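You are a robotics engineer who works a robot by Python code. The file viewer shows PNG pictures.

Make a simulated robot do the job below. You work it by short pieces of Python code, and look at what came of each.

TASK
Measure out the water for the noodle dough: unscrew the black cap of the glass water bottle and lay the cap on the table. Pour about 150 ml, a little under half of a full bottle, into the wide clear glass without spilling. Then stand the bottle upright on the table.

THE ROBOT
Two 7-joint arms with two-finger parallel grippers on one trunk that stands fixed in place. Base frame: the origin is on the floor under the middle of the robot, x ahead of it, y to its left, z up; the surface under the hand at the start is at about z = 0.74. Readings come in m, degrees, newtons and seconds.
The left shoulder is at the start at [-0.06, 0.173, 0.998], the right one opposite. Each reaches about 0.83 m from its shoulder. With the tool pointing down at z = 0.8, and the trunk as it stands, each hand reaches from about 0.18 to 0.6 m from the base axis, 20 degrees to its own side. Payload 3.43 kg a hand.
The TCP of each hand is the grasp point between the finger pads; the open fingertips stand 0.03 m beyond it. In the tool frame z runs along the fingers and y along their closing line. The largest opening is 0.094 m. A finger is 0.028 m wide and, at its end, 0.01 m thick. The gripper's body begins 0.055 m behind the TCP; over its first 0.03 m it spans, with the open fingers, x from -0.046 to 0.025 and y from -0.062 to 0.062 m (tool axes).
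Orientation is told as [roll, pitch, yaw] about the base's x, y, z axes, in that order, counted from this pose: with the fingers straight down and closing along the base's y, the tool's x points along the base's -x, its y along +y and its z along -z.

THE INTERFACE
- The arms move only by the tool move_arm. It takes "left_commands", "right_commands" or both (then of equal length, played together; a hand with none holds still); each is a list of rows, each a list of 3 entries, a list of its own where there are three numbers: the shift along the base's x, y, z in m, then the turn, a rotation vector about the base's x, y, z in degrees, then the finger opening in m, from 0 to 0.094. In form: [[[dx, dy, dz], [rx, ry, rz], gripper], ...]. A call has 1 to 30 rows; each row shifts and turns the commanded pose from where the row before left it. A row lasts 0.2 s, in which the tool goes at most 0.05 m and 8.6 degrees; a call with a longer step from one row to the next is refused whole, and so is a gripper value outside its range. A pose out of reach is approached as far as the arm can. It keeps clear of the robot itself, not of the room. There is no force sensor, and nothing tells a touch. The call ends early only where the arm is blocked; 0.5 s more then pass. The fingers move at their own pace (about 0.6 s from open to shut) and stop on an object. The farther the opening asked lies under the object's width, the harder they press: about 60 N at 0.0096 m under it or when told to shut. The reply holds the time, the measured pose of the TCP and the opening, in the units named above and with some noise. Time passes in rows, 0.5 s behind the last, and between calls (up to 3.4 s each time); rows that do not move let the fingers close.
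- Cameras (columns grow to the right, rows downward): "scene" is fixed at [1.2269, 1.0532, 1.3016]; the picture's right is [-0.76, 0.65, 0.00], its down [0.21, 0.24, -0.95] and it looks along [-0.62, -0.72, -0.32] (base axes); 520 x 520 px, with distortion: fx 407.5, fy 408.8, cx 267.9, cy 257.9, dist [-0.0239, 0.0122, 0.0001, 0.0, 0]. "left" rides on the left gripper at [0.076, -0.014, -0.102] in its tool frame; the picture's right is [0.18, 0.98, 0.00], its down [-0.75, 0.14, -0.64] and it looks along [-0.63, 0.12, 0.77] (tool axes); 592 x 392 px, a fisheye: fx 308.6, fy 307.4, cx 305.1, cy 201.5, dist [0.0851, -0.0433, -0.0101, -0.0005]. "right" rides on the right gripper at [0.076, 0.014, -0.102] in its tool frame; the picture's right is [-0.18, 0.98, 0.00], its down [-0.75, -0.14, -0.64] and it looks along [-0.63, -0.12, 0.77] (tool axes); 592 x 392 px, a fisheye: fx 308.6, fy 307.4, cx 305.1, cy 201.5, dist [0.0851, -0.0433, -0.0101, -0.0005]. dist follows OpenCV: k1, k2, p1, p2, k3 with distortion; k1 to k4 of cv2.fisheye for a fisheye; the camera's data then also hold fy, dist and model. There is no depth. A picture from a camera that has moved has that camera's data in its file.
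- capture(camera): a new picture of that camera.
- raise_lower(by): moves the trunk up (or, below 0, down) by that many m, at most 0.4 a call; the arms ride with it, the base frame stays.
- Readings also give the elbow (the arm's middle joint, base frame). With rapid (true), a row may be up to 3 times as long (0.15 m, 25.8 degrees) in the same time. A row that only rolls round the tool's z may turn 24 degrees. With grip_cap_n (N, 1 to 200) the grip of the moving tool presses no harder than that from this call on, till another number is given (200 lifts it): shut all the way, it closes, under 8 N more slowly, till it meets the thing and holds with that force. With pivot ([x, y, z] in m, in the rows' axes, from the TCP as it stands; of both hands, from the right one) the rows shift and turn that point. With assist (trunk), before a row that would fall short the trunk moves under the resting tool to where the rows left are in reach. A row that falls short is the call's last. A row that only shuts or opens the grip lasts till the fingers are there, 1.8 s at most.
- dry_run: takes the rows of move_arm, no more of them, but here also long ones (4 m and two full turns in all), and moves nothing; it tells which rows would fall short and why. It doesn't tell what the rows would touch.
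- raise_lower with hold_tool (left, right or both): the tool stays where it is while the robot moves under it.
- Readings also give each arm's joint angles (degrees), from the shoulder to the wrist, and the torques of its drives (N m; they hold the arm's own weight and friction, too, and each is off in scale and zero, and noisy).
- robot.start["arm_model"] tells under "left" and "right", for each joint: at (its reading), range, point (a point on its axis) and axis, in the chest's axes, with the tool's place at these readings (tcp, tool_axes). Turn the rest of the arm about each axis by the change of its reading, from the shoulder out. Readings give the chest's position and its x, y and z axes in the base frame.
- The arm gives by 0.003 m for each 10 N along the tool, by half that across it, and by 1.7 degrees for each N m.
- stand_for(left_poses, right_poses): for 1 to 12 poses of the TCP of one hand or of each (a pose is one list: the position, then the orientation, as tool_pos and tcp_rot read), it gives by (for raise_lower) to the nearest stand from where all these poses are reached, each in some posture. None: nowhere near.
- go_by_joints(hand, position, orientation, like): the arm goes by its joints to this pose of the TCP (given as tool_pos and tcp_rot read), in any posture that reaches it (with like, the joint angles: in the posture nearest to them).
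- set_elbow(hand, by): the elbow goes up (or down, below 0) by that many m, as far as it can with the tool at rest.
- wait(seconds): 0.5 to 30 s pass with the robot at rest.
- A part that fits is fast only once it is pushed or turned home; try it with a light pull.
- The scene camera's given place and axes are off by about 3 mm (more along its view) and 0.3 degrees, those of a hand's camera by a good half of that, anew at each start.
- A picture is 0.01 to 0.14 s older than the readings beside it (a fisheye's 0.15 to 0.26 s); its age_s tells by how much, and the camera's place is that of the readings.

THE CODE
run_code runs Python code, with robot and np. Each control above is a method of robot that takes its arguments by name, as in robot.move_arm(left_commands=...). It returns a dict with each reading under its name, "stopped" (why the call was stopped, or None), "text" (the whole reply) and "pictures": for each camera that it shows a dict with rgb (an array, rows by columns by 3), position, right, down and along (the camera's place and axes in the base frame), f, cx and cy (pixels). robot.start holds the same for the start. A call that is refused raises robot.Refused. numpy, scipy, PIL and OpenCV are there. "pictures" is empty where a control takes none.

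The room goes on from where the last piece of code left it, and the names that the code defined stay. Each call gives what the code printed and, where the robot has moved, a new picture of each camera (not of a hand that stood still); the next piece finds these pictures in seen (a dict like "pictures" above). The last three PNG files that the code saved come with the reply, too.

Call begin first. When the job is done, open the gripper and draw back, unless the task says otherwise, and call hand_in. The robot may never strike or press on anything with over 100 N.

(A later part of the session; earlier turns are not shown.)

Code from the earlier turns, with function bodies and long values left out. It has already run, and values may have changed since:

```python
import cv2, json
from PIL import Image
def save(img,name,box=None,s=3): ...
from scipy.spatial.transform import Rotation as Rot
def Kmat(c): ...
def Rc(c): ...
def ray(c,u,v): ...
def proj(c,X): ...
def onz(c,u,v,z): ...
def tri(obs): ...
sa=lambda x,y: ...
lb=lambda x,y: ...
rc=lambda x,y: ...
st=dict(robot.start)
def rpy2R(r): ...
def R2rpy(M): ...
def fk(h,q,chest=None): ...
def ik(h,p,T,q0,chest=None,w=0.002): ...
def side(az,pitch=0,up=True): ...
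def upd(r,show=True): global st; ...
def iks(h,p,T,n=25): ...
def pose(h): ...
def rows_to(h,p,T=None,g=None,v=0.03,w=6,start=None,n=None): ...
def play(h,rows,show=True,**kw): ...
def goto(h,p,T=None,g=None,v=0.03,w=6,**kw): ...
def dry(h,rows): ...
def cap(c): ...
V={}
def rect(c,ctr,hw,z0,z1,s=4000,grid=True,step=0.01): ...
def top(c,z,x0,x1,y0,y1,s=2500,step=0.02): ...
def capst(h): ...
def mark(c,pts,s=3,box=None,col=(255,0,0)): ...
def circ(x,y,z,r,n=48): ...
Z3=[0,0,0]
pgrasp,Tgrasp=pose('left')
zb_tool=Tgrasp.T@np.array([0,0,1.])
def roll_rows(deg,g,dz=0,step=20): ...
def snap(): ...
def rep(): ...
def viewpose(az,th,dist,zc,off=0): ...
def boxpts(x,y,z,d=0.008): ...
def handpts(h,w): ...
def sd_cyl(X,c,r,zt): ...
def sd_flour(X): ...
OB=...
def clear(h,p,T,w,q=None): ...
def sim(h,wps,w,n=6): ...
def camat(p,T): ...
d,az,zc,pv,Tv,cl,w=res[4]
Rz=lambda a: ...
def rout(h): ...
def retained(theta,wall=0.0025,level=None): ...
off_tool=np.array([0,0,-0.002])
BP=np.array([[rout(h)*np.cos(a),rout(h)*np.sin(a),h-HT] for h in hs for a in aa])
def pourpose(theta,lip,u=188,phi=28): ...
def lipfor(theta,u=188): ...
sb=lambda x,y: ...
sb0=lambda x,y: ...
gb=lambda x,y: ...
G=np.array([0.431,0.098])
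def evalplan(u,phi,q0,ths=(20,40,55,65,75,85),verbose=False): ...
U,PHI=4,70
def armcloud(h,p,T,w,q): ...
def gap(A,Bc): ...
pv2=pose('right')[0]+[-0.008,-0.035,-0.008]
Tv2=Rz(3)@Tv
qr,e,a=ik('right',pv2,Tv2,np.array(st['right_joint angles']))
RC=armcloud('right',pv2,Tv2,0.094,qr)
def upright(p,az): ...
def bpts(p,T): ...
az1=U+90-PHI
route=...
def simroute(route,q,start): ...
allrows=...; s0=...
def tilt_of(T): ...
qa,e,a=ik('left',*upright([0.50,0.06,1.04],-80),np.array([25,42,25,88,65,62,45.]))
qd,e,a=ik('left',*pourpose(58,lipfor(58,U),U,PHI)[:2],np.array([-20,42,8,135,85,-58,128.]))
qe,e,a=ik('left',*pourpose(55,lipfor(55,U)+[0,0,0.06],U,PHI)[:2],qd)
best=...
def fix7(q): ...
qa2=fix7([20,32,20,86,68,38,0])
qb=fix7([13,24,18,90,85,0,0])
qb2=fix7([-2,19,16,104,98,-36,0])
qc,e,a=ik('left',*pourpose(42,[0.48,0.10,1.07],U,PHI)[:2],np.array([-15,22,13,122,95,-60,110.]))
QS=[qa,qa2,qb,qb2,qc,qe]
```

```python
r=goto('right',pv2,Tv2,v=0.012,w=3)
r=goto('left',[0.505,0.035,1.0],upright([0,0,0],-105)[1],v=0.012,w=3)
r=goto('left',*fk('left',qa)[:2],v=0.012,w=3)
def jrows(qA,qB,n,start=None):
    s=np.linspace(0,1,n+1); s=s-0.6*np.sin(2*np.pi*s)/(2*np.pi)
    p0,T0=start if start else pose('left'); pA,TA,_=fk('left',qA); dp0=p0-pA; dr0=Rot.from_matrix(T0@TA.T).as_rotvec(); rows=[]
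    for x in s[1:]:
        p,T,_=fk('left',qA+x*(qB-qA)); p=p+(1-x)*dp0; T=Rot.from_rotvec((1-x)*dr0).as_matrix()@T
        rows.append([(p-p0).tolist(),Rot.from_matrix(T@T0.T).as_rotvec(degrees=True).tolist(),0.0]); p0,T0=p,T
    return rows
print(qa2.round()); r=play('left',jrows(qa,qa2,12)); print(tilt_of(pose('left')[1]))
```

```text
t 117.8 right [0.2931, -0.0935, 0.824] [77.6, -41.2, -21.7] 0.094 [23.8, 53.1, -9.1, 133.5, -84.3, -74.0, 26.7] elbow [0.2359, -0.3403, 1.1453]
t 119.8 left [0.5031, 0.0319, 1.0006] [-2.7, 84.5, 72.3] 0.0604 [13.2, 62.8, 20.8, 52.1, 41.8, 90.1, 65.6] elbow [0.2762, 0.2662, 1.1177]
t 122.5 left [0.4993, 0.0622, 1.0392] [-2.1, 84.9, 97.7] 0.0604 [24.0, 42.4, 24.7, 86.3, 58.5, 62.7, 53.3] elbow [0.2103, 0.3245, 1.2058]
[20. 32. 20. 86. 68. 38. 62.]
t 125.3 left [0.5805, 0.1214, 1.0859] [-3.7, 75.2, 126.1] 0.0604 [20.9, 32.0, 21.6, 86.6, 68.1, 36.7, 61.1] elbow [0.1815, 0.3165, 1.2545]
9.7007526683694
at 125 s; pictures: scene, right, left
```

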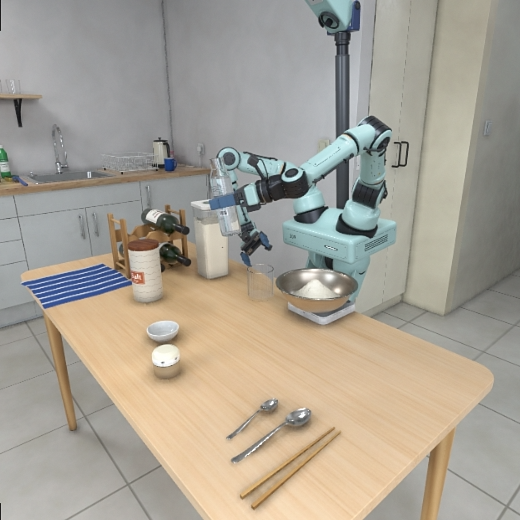

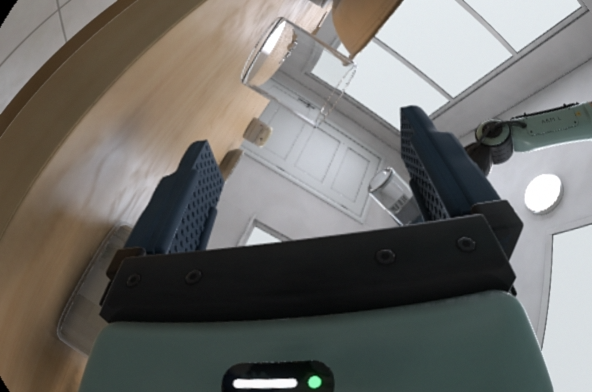

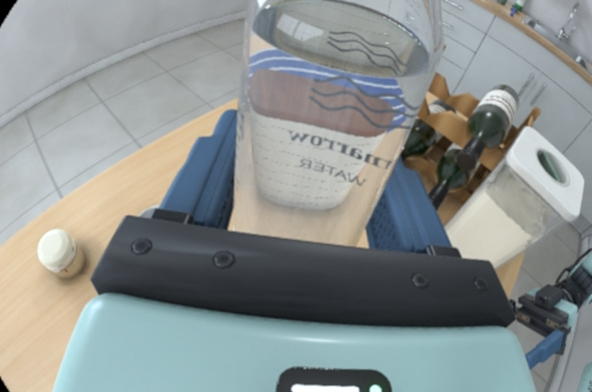

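```python
def jpath(QS,ns,start=None):
    L_=np.r_[0,np.cumsum(ns)]; n=int(L_[-1]); s=np.linspace(0,1,n+1); s=s-0.6*np.sin(2*np.pi*s)/(2*np.pi)
    p0,T0=start if start else pose('left'); pA,TA,_=fk('left',QS[0]); dp0=p0-pA; dr0=Rot.from_matrix(T0@TA.T).as_rotvec(); rows=[]
    for x in s[1:]:
        q=np.array([np.interp(x*n,L_,[a[j] for a in QS]) for j in range(7)])
        p,T,_=fk('left',q); p=p+(1-x)*dp0; T=Rot.from_rotvec((1-x)*dr0).as_matrix()@T
        rows.append([(p-p0).tolist(),Rot.from_matrix(T@T0.T).as_rotvec(degrees=True).tolist(),0.0]); p0,T0=p,T
    return rows
qm=qb+0.55*(qb2-qb); print(qm.round())
rows=jpath([np.array(st['left_joint angles']),qb,qm],[16,8]); dry('left',rows)
r=play('left',rows); print(tilt_of(pose('left')[1]))
```

```text
[  5.  21.  17.  98.  92. -20.  71.]
every row is in reach
t 130.5 left [0.576, 0.1672, 1.0892] [3.9, 55.1, -178.6] 0.0604 [5.1, 21.2, 17.3, 97.6, 91.7, -19.8, 71.5] elbow [0.1438, 0.2763, 1.3103]
29.841222063937323
at 130 s; pictures: scene, left
```

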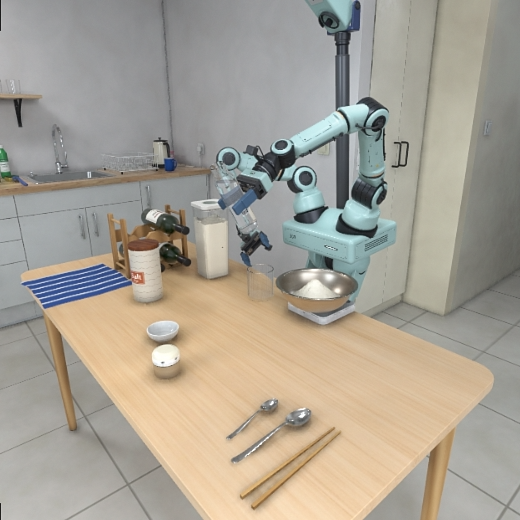

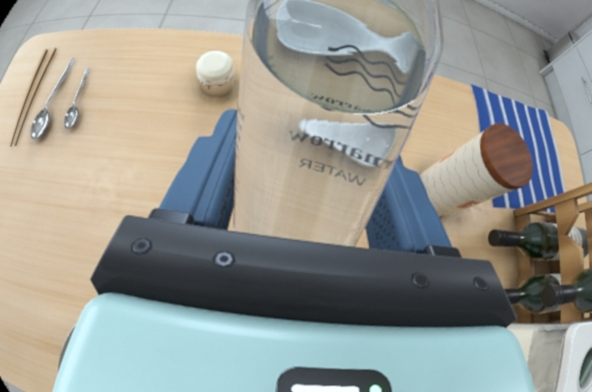

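```python
rows=jpath([np.array(st['left_joint angles']),qb2,qc],[8,20])
r=play('left',rows); print(tilt_of(pose('left')[1]))
upd(robot.wait(seconds=1),False); V['G1']=c=capst('right'); print(c['position'])
im=rect(c,G,0.065,0.72,0.90,s=6000)
Image.fromarray(im).save('a.png')
S3=cap('scene')
pts=np.vstack([circ(*G,0.838,0.042,40),circ(*G,0.742,0.041,40)])
Image.fromarray(np.hstack([mark(c,pts,5,(230,0,370,140)),mark(S3,pts,10,(230,245,300,315))])).save('b.png')
```

```text
t 136.6 left [0.3896, 0.0931, 0.9961] [-18.3, 42.8, -173.7] 0.0604 [-17.4, 23.4, 18.3, 125.9, 90.1, -64.9, 108.7] elbow [0.1454, 0.2166, 1.3245]
42.29975394145841
[ 0.1805 -0.1561  0.7993]
at 138 s; pictures: scene, left, a.png, b.png
```

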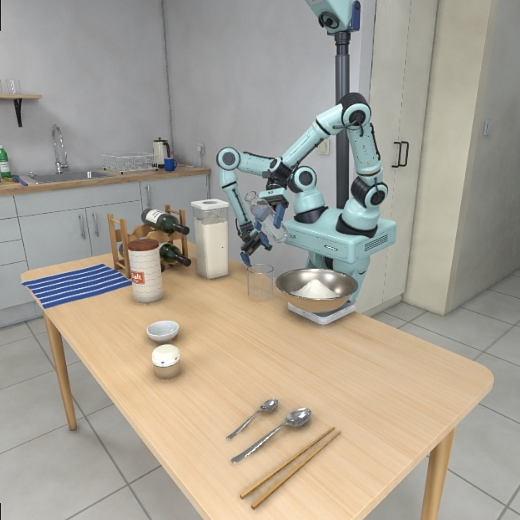

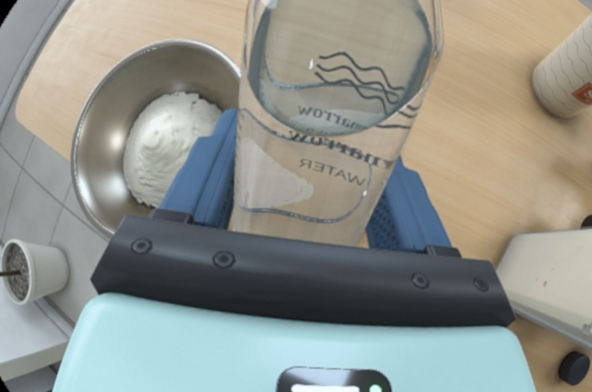

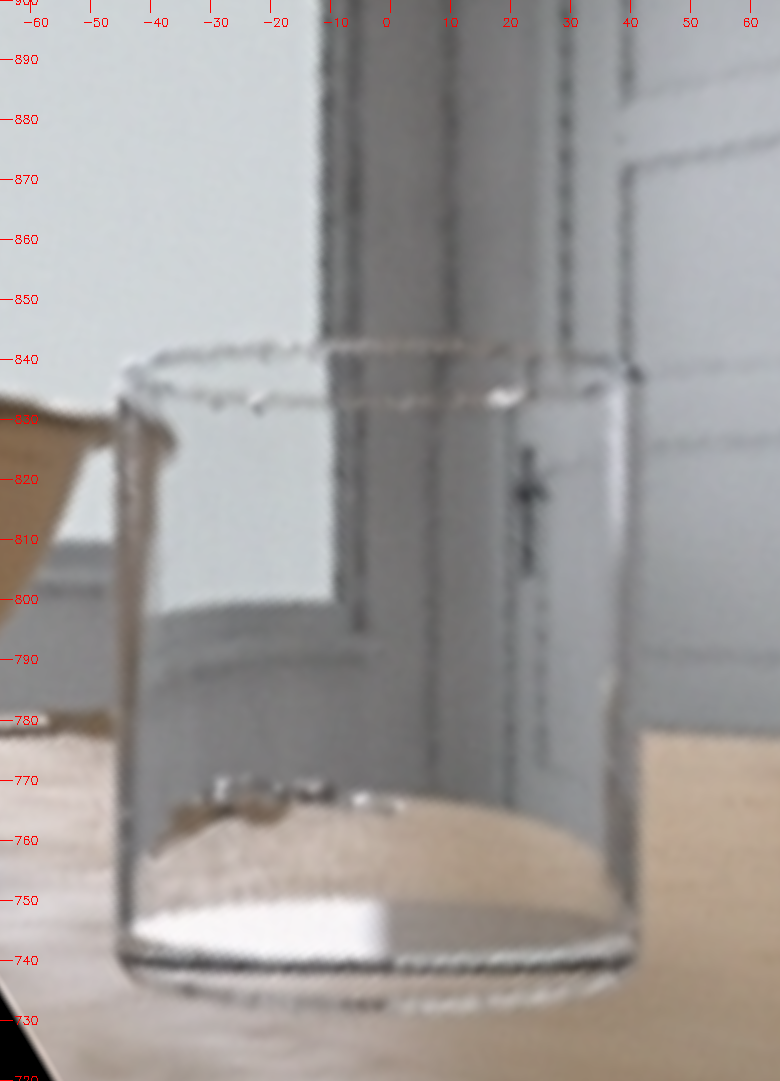

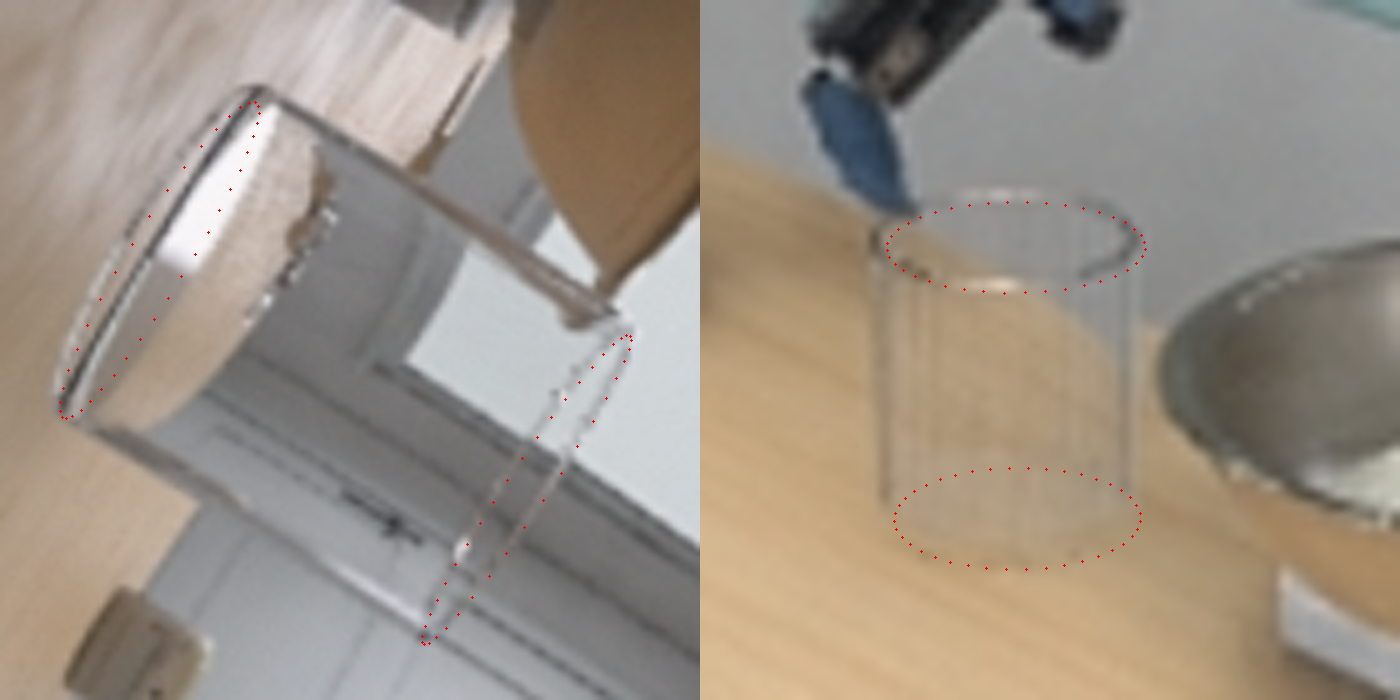

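```python
r=goto('left',*pourpose(52,lipfor(56,U)+[0,0,0.05],U,PHI)[:2],v=0.008,w=1.2)
r=goto('left',*pourpose(57,lipfor(60,U)+[0,0,0.012],U,PHI)[:2],v=0.006,w=1.0)
upd(robot.wait(seconds=1),False)
def look(name='a.png',s=5000,mk=True):
    c=capst('right'); pl,Tl=pose('left'); X=bpts(pl,Tl); lipc=X[-24:]; low=lipc[np.argmin(lipc[:,2])]
    print('tilt',round(tilt_of(Tl),2),'lip low',low,'lip-G',(low[:2]-G).round(4),'gap glass',round(OB['glass'](X).min(),4))
    im=rect(c,G,0.09,0.725,0.93,s=s); Image.fromarray(im).save(name); return c,lipc
c,lipc=look(); S3=cap('scene')
pts=np.vstack([circ(*G,0.838,0.042,40),lipc])
Image.fromarray(np.hstack([mark(c,pts,5,(270,0,410,140)),mark(S3,pts,10,(235,230,305,300))])).save('b.png')
```

```text
t 143.1 left [0.3136, 0.0925, 0.8788] [-18.8, 33.3, -174.1] 0.0604 [-17.6, 35.8, 16.0, 137.7, 83.3, -63.0, 127.8] elbow [0.1948, 0.1873, 1.2831]
t 145.4 left [0.3089, 0.088, 0.8395] [-19.3, 28.3, -174.5] 0.0604 [-16.2, 42.1, 14.4, 135.1, 82.1, -60.7, 127.4] elbow [0.2201, 0.1785, 1.2615]
tilt 56.82 lip low [0.4142 0.0918 0.8872] lip-G [-0.0168 -0.0062] gap glass 0.0177
at 146 s; pictures: scene, left, a.png, b.png
```

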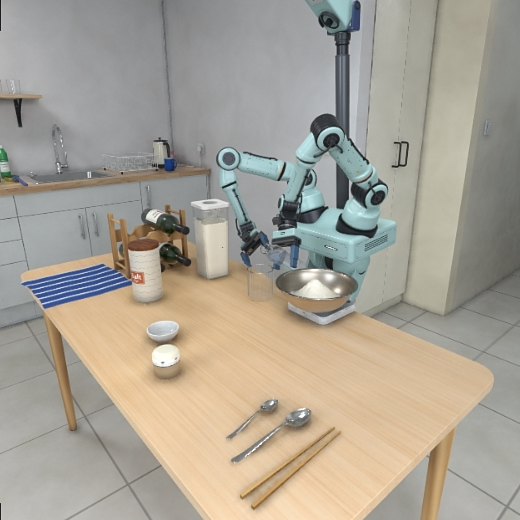

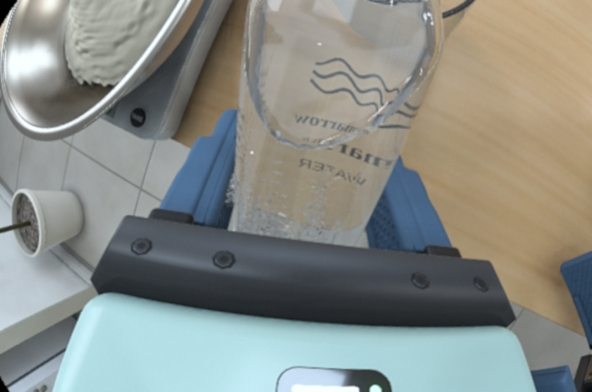

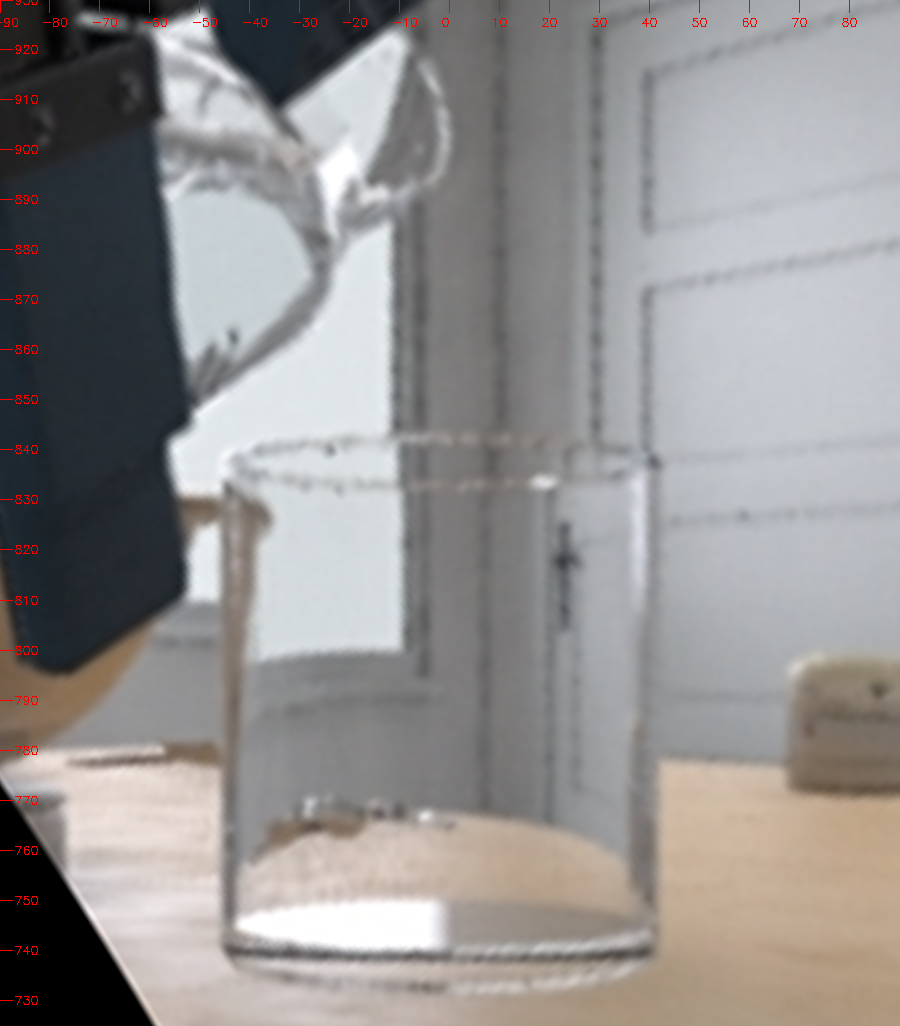

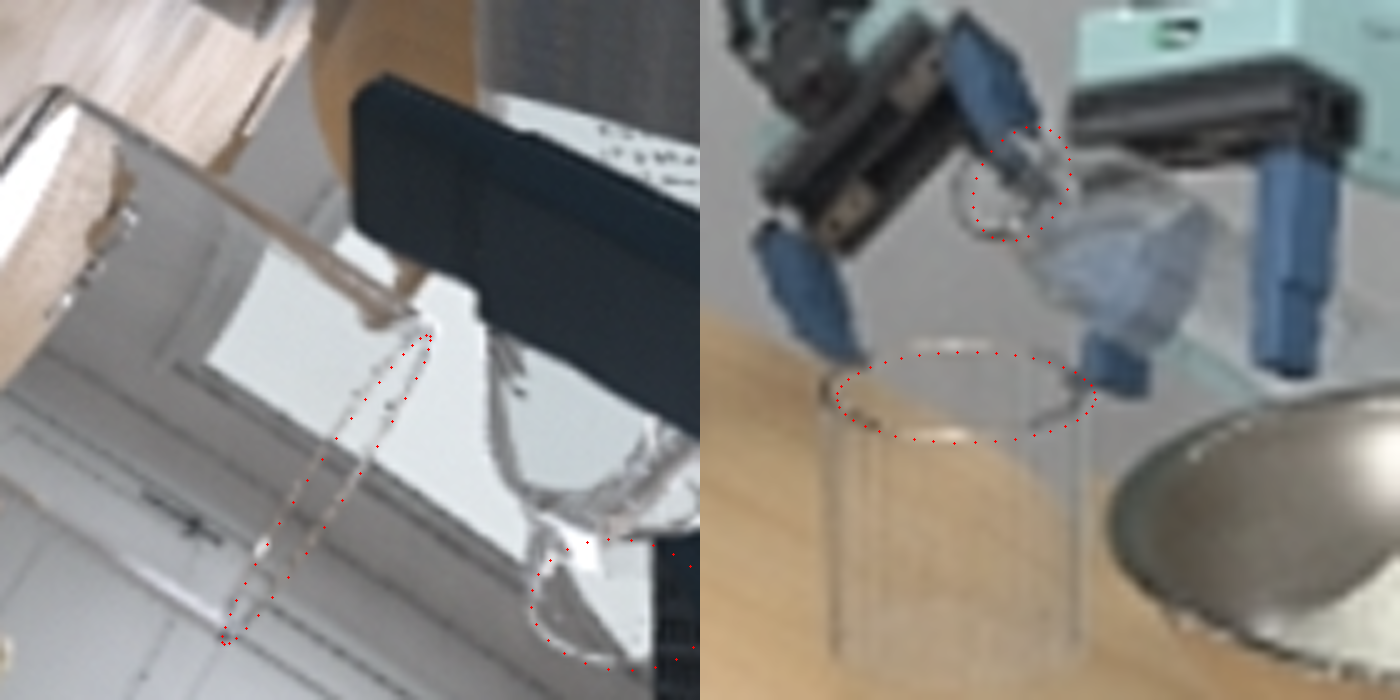

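```python
def lipfor2(th):
    back=np.interp(th,[57,66,75,85],[0.013,0.012,0.014,0.015]); z=np.interp(th,[57,62,66,70,75,80,85],[0.886,0.877,0.872,0.868,0.863,0.859,0.857]); ua=np.radians(U)
    return np.array([G[0]-back*np.cos(ua),G[1]-back*np.sin(ua),z])
for th in [57,62,66,70,75,80,85]: print(th,round(OB['glass'](pourpose(th,lipfor2(th),U,PHI)[2]).min(),4),end='; ')
r=goto('left',*pourpose(59,lipfor2(59),U,PHI)[:2],v=0.003,w=0.6)
TH=59
def tilt_rows(a,b,rate):
    n=max(1,int(np.ceil(abs(b-a)/rate))); rows=[]; p0,T0,_=pourpose(a,lipfor2(a),U,PHI)
    for t in np.linspace(a,b,n+1)[1:]:
        p,T,_=pourpose(t,lipfor2(t),U,PHI); rows.append([(p-p0).tolist(),Rot.from_matrix(T@T0.T).as_rotvec(degrees=True).tolist(),0.0]); p0,T0=p,T
    return rows
def tilt(b,rate=0.5):
    global TH
    r=play('left',tilt_rows(TH,b,rate)); TH=b
tilt(64)
c,lipc=look()
save(capst('left')['rgb'],'b.png',(180,0,480,260),3)
```

```text
57 0.0133; 62 0.0097; 66 0.0094; 70 0.0102; 75 0.0107; 80 0.0111; 85 0.0127; t 147.9 left [0.3136, 0.0904, 0.8367] [-19.0, 26.0, -174.1] 0.0604 [-15.1, 41.8, 14.4, 133.5, 84.4, -59.1, 123.6] elbow [0.2208, 0.1812, 1.2597]
t 150.3 left [0.3098, 0.0918, 0.8388] [-19.5, 21.0, -174.3] 0.0604 [-13.7, 40.8, 15.4, 131.6, 90.8, -57.3, 115.5] elbow [0.2175, 0.1894, 1.2634]
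tilt 64.12 lip low [0.4202 0.0965 0.8727] lip-G [-0.0108 -0.0015] gap glass 0.0085
at 151 s; pictures: scene, left, a.png, b.png
```

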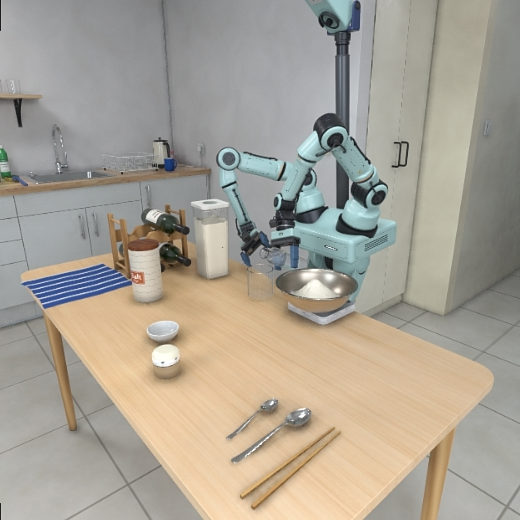

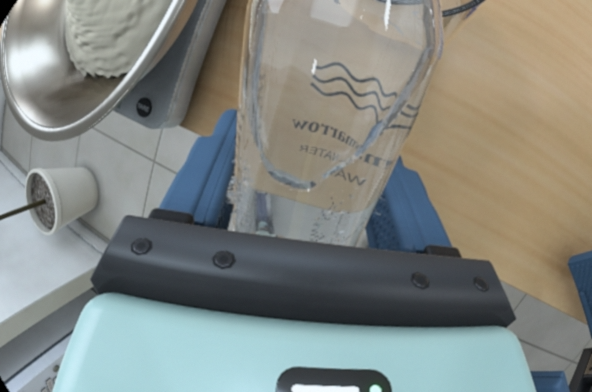

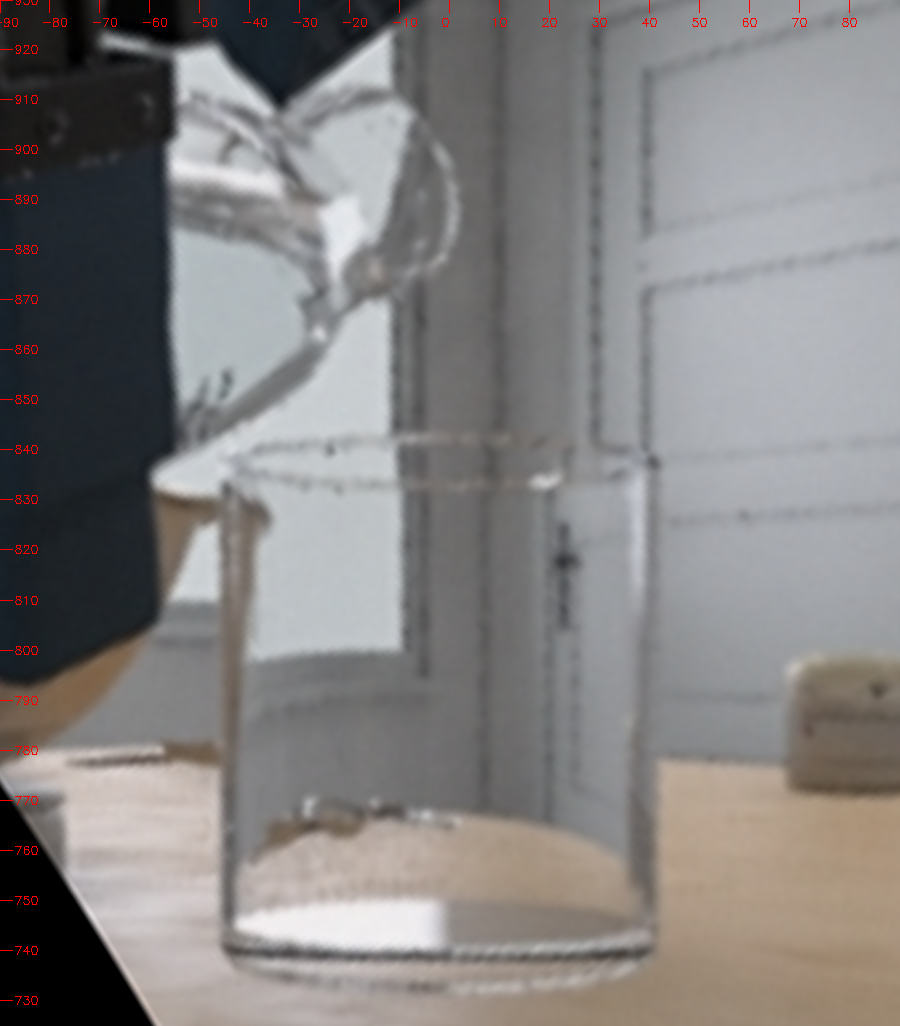

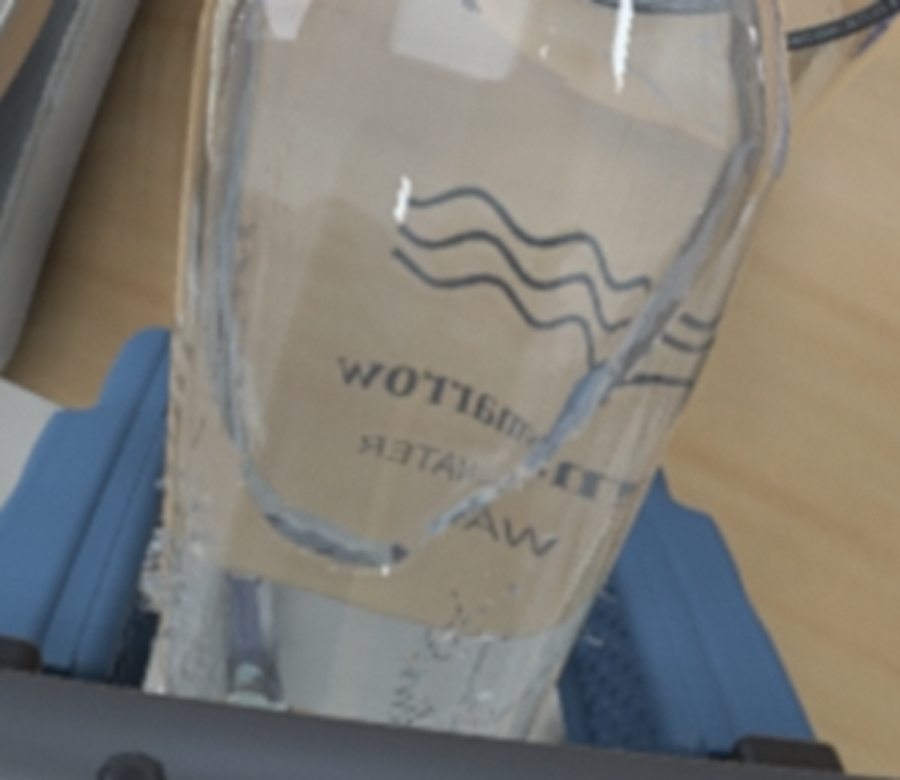

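```python
tilt(71,0.4)
c,lipc=look()
upd(robot.wait(seconds=1.5),False)
c,lipc=look('b.png')
```

```text
t 154.6 left [0.3063, 0.0902, 0.8461] [-19.5, 14.1, -174.5] 0.0604 [-11.5, 39.3, 17.6, 128.5, 101.0, -56.7, 103.3] elbow [0.215, 0.2006, 1.266]
tilt 71.02 lip low [0.42   0.0948 0.8665] lip-G [-0.011  -0.0032] gap glass 0.0099
tilt 71.12 lip low [0.4198 0.0951 0.8661] lip-G [-0.0112 -0.0029] gap glass 0.0098
at 157 s; pictures: scene, left, a.png, b.png
```

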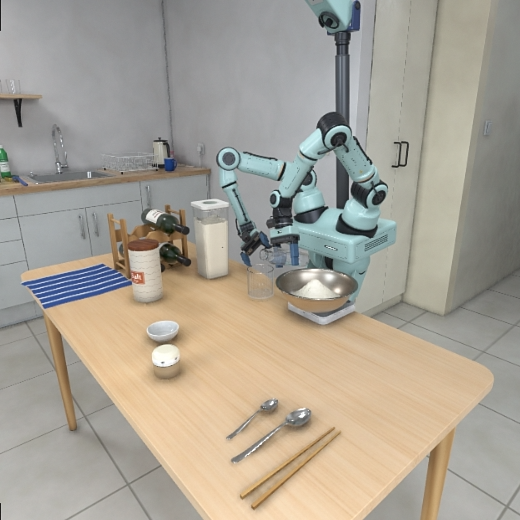

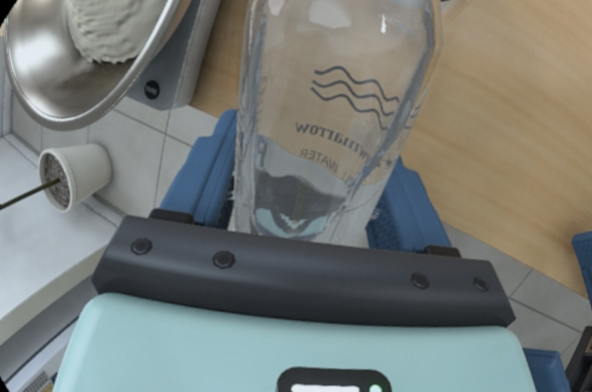

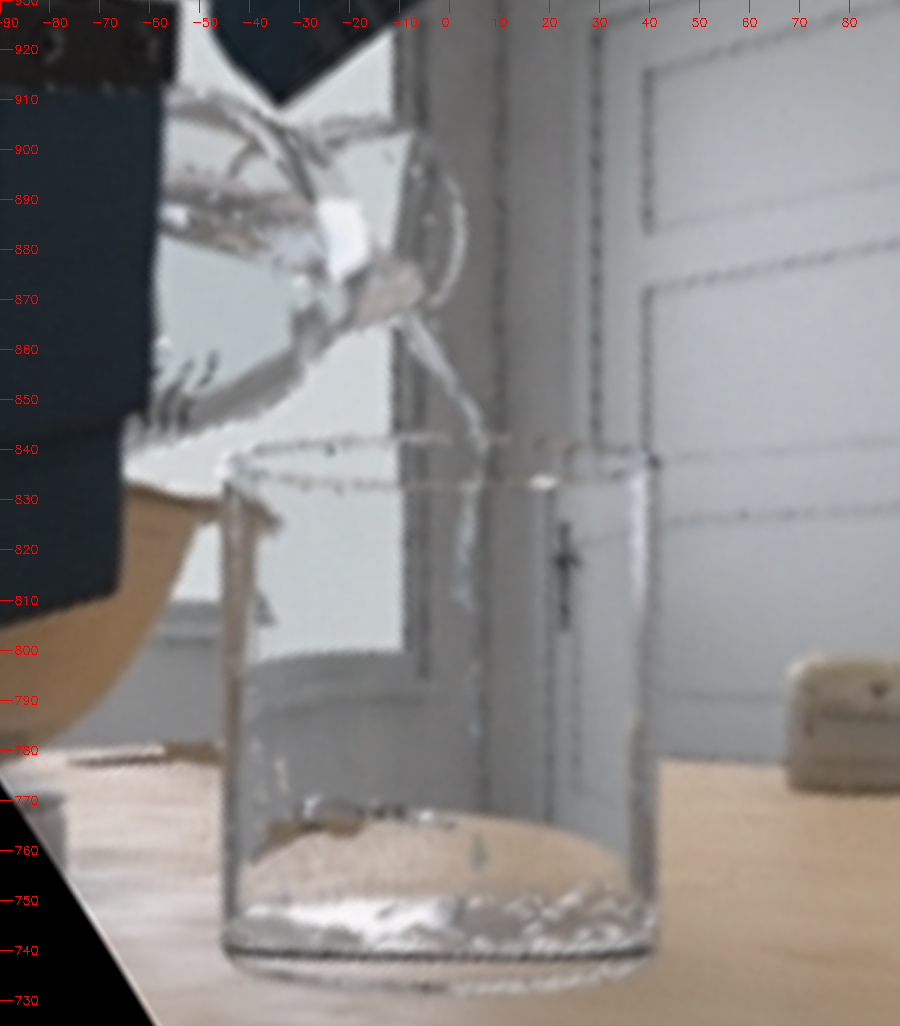

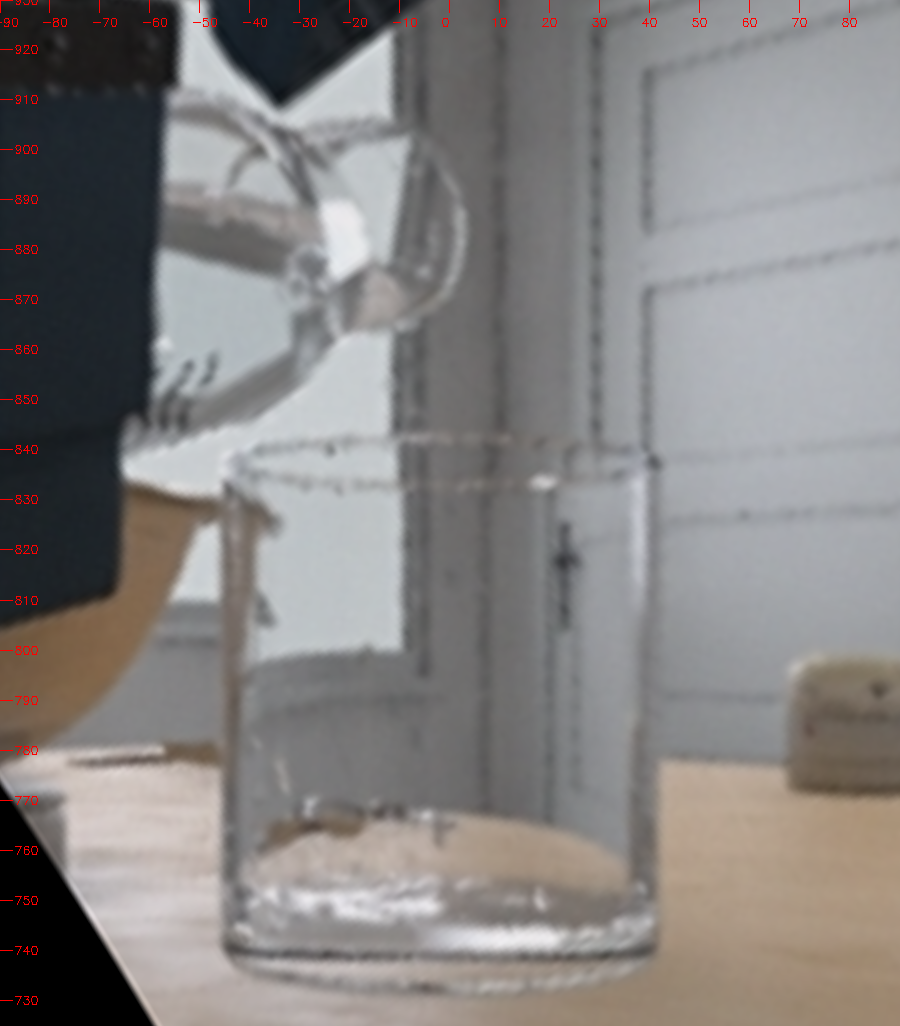

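```python
play('left',[[[0.002,0.001,0.001],Z3,0.0]]*2,show=False)
tilt(79,0.4)
c,lipc=look()
upd(robot.wait(seconds=0.8),False)
c2=capst('right')
tilt(75,1.0)
upd(robot.wait(seconds=2.5),False)
c3,lipc=look('b.png')
Image.fromarray(rect(c2,G,0.09,0.725,0.93,s=4000)).save('c.png')
```

```text
t 165.8 left [0.3053, 0.0928, 0.8576] [-19.8, 6.0, -174.4] 0.0604 [-8.1, 38.3, 20.2, 123.5, 112.3, -59.0, 88.5] elbow [0.2119, 0.2127, 1.266]
tilt 79.12 lip low [0.4207 0.0978 0.8618] lip-G [-0.0103 -0.0002] gap glass 0.0117
t 168.7 left [0.3076, 0.0913, 0.8527] [-19.6, 9.7, -174.7] 0.0604 [-9.6, 38.3, 18.8, 125.9, 107.3, -57.3, 94.6] elbow [0.2138, 0.2059, 1.2667]
tilt 75.32 lip low [0.4226 0.096  0.8645] lip-G [-0.0084 -0.002 ] gap glass 0.0099
at 171 s; pictures: scene, left, a.png, b.png, c.png
```

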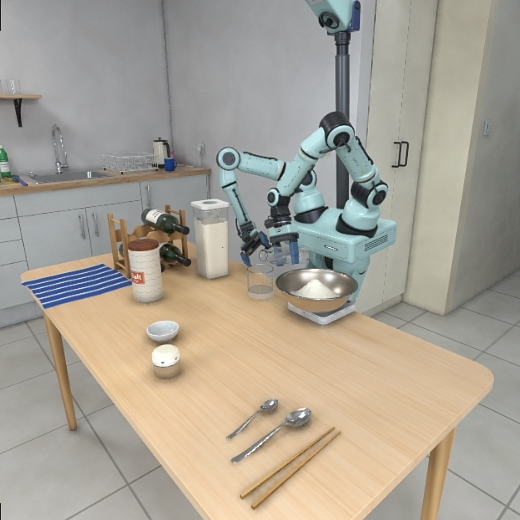

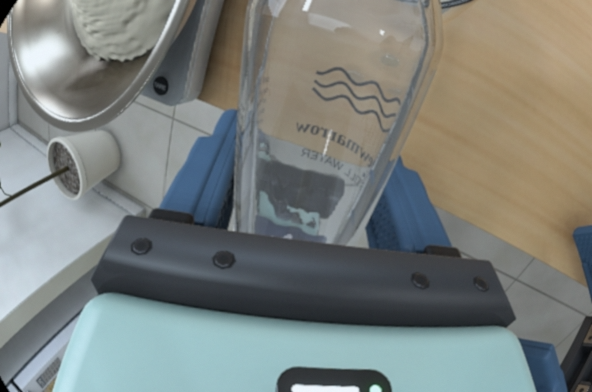

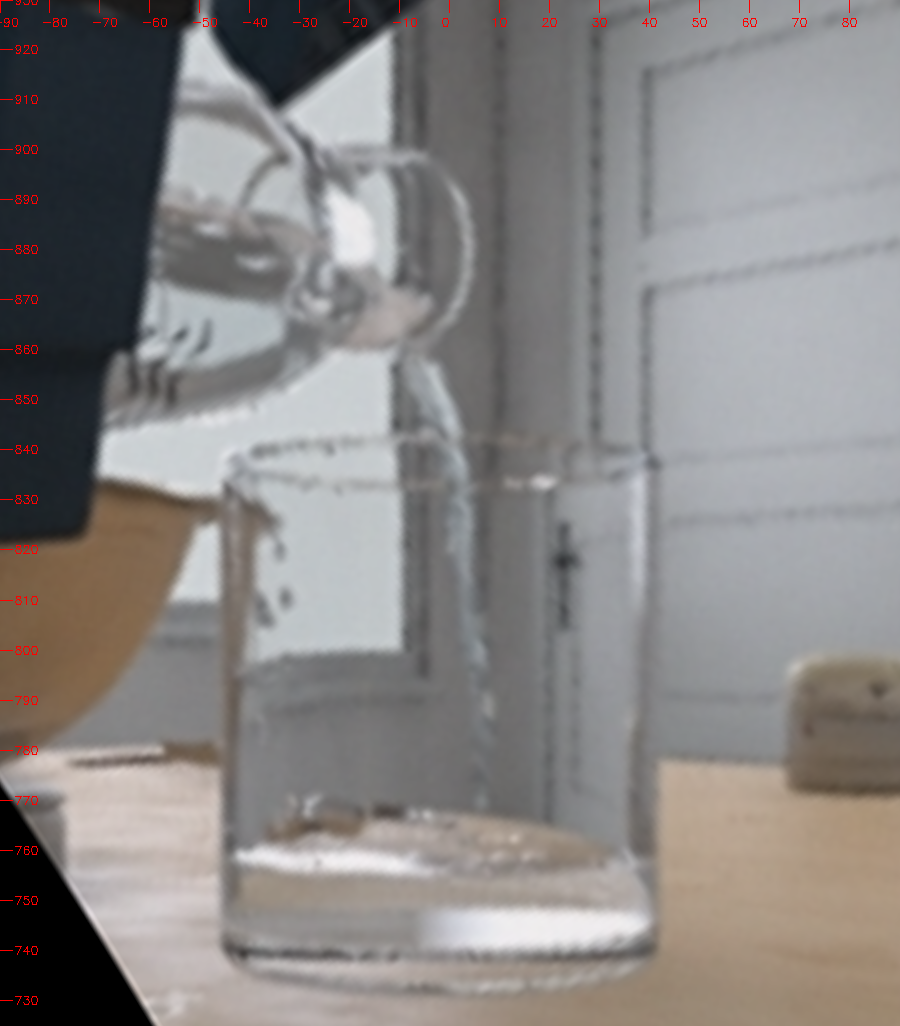

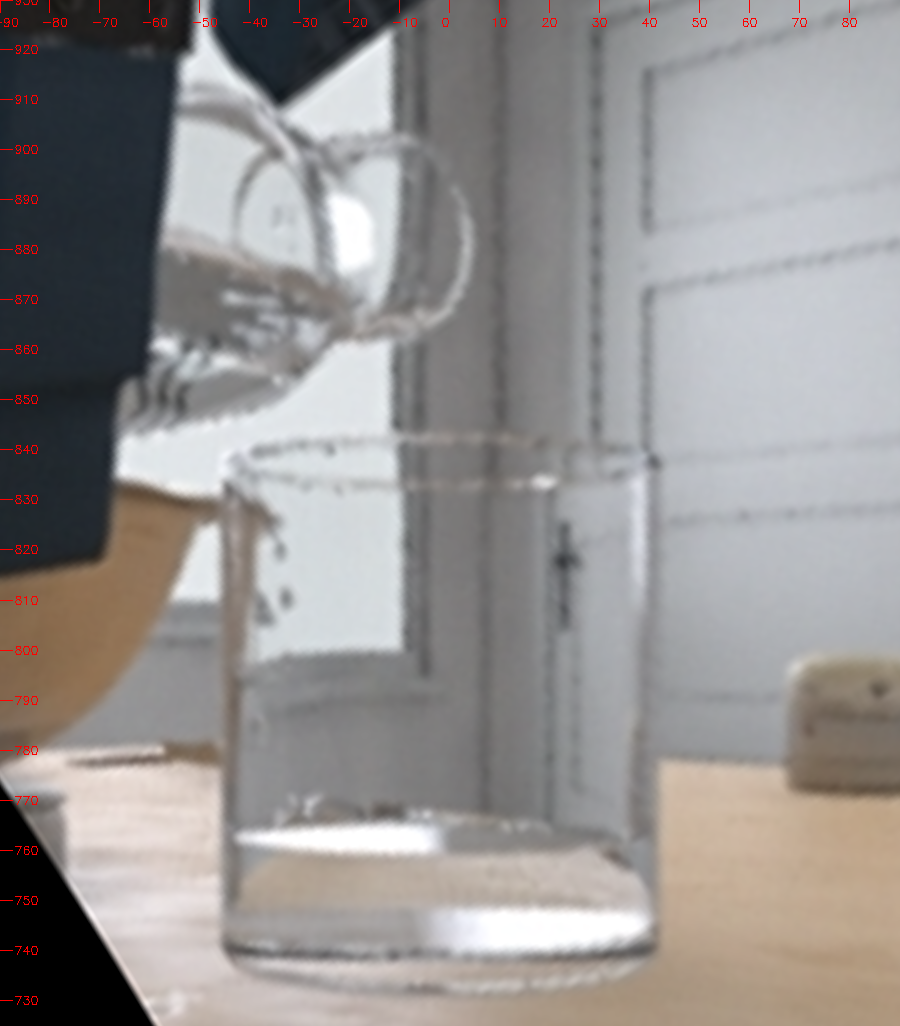

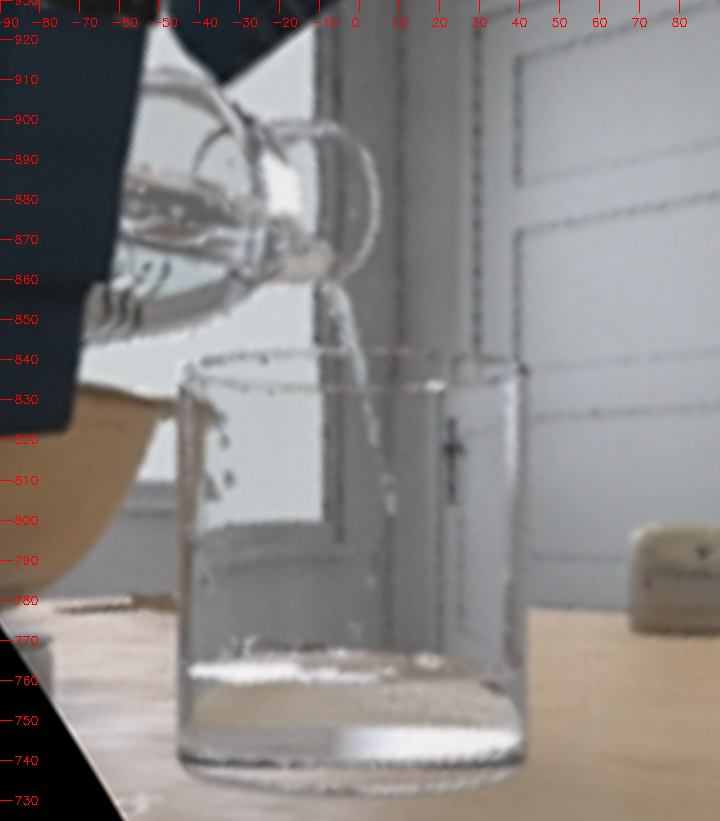

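```python
a=top(V['G1'],0.74,0.30,0.50,0.0,0.20,3000); b=top(c3,0.74,0.30,0.50,0.0,0.20,3000)
Image.fromarray(np.hstack([a,b])).save('a.png')
f=lambda c:cv2.resize(np.ascontiguousarray(c['rgb'][0:110,200:340]),None,fx=5,fy=5,interpolation=cv2.INTER_CUBIC)
Image.fromarray(np.hstack([f(V['G1']),f(c3)])).save('b.png')
S4=cap('scene'); g=lambda c:cv2.resize(np.ascontiguousarray(c['rgb'][250:320,235:305]),None,fx=9,fy=9,interpolation=cv2.INTER_CUBIC)
Image.fromarray(np.hstack([g(S3),g(S4)])).save('c.png')
```

```text
at 171 s; pictures: a.png, b.png, c.png
```

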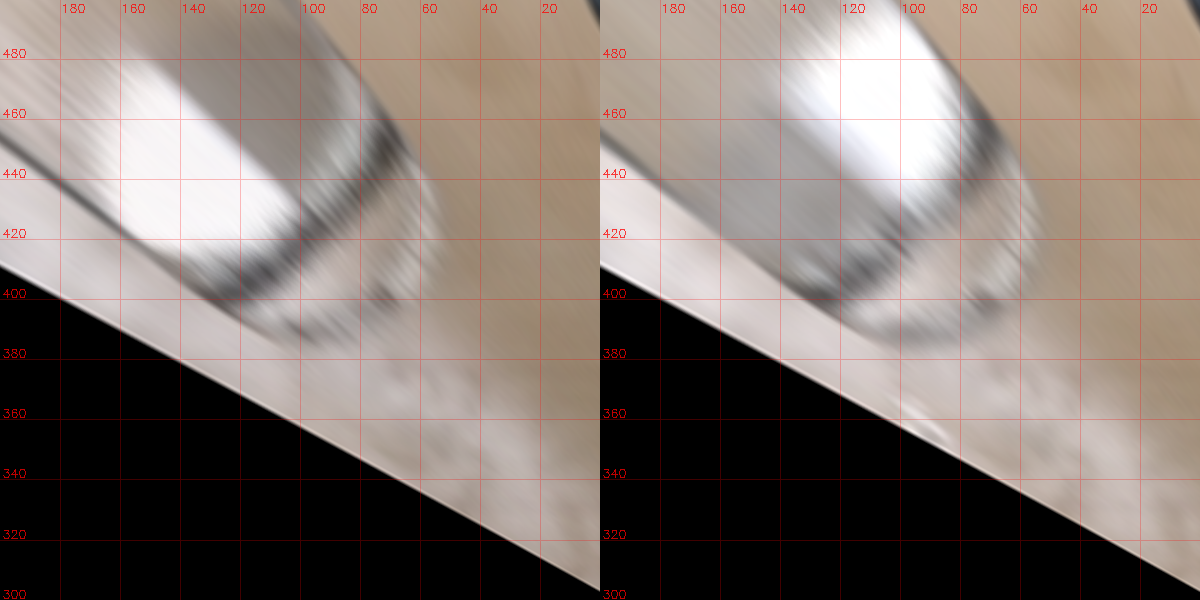

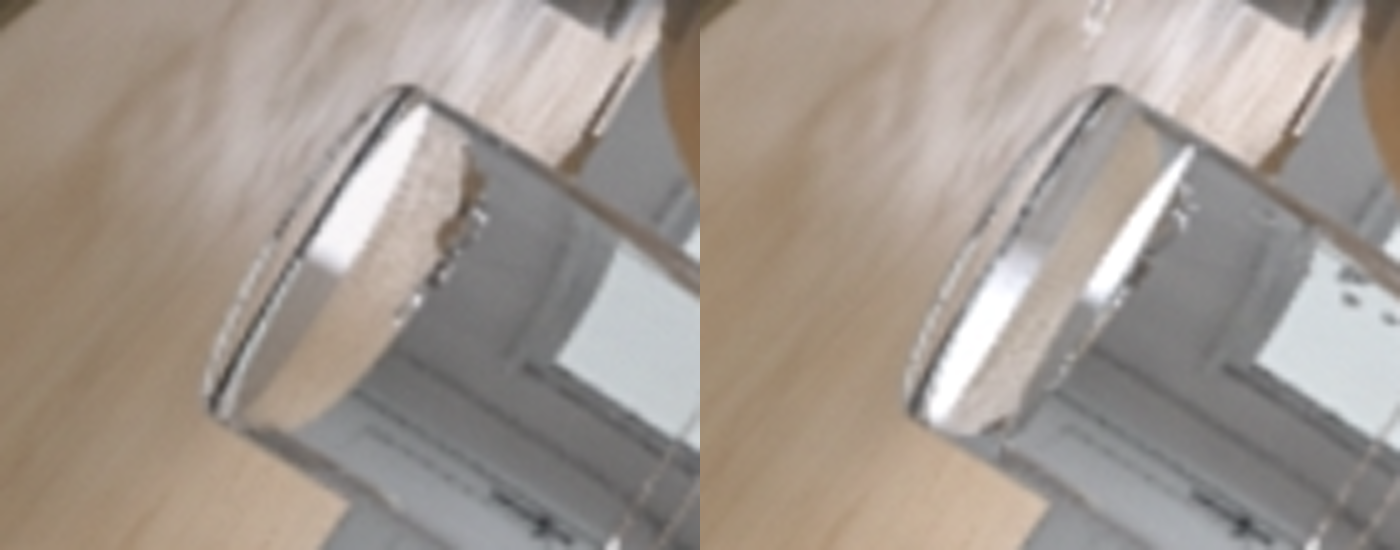

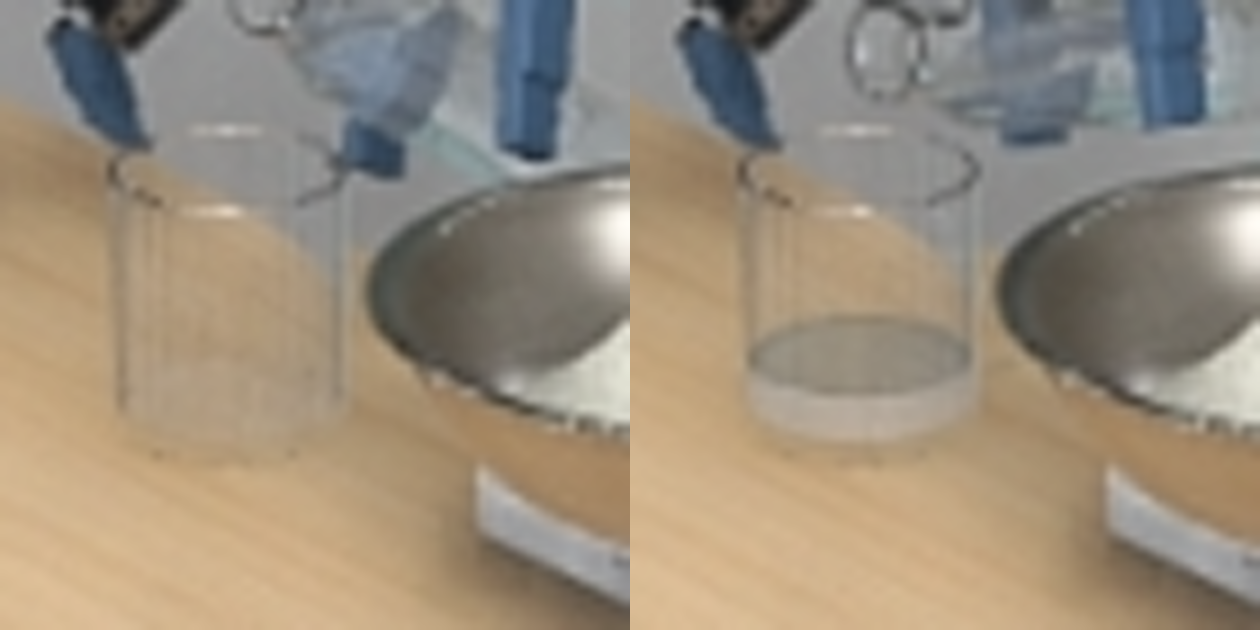

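```python
play('left',[[[0.0015,0.0002,0.0005],Z3,0.0]]*8,show=False)
upd(robot.wait(seconds=1),False)
tilt(81.6,0.8)
c,lipc=look()
upd(robot.wait(seconds=0.6),False)
c2=capst('right')
tilt(75,1.3)
upd(robot.wait(seconds=3),False)
c3,lipc=look('b.png')
Image.fromarray(rect(c3,G,0.05,0.725,0.795,s=12000,step=0.005)).save('c.png')
```

```text
t 176.2 left [0.3176, 0.0936, 0.8642] [-19.6, 3.5, -174.7] 0.0604 [-6.7, 38.3, 20.9, 119.8, 116.4, -60.8, 82.1] elbow [0.21, 0.2152, 1.2656]
tilt 81.62 lip low [0.4328 0.1031 0.8634] lip-G [0.0018 0.0051] gap glass 0.0096
t 179.6 left [0.3199, 0.0946, 0.8558] [-19.6, 9.7, -174.5] 0.0604 [-8.0, 38.5, 20.0, 123.5, 108.0, -58.6, 92.0] elbow [0.2132, 0.2113, 1.2648]
tilt 75.42 lip low [0.4349 0.0994 0.8672] lip-G [0.0039 0.0014] gap glass 0.0074
at 183 s; pictures: scene, left, a.png, b.png, c.png
```

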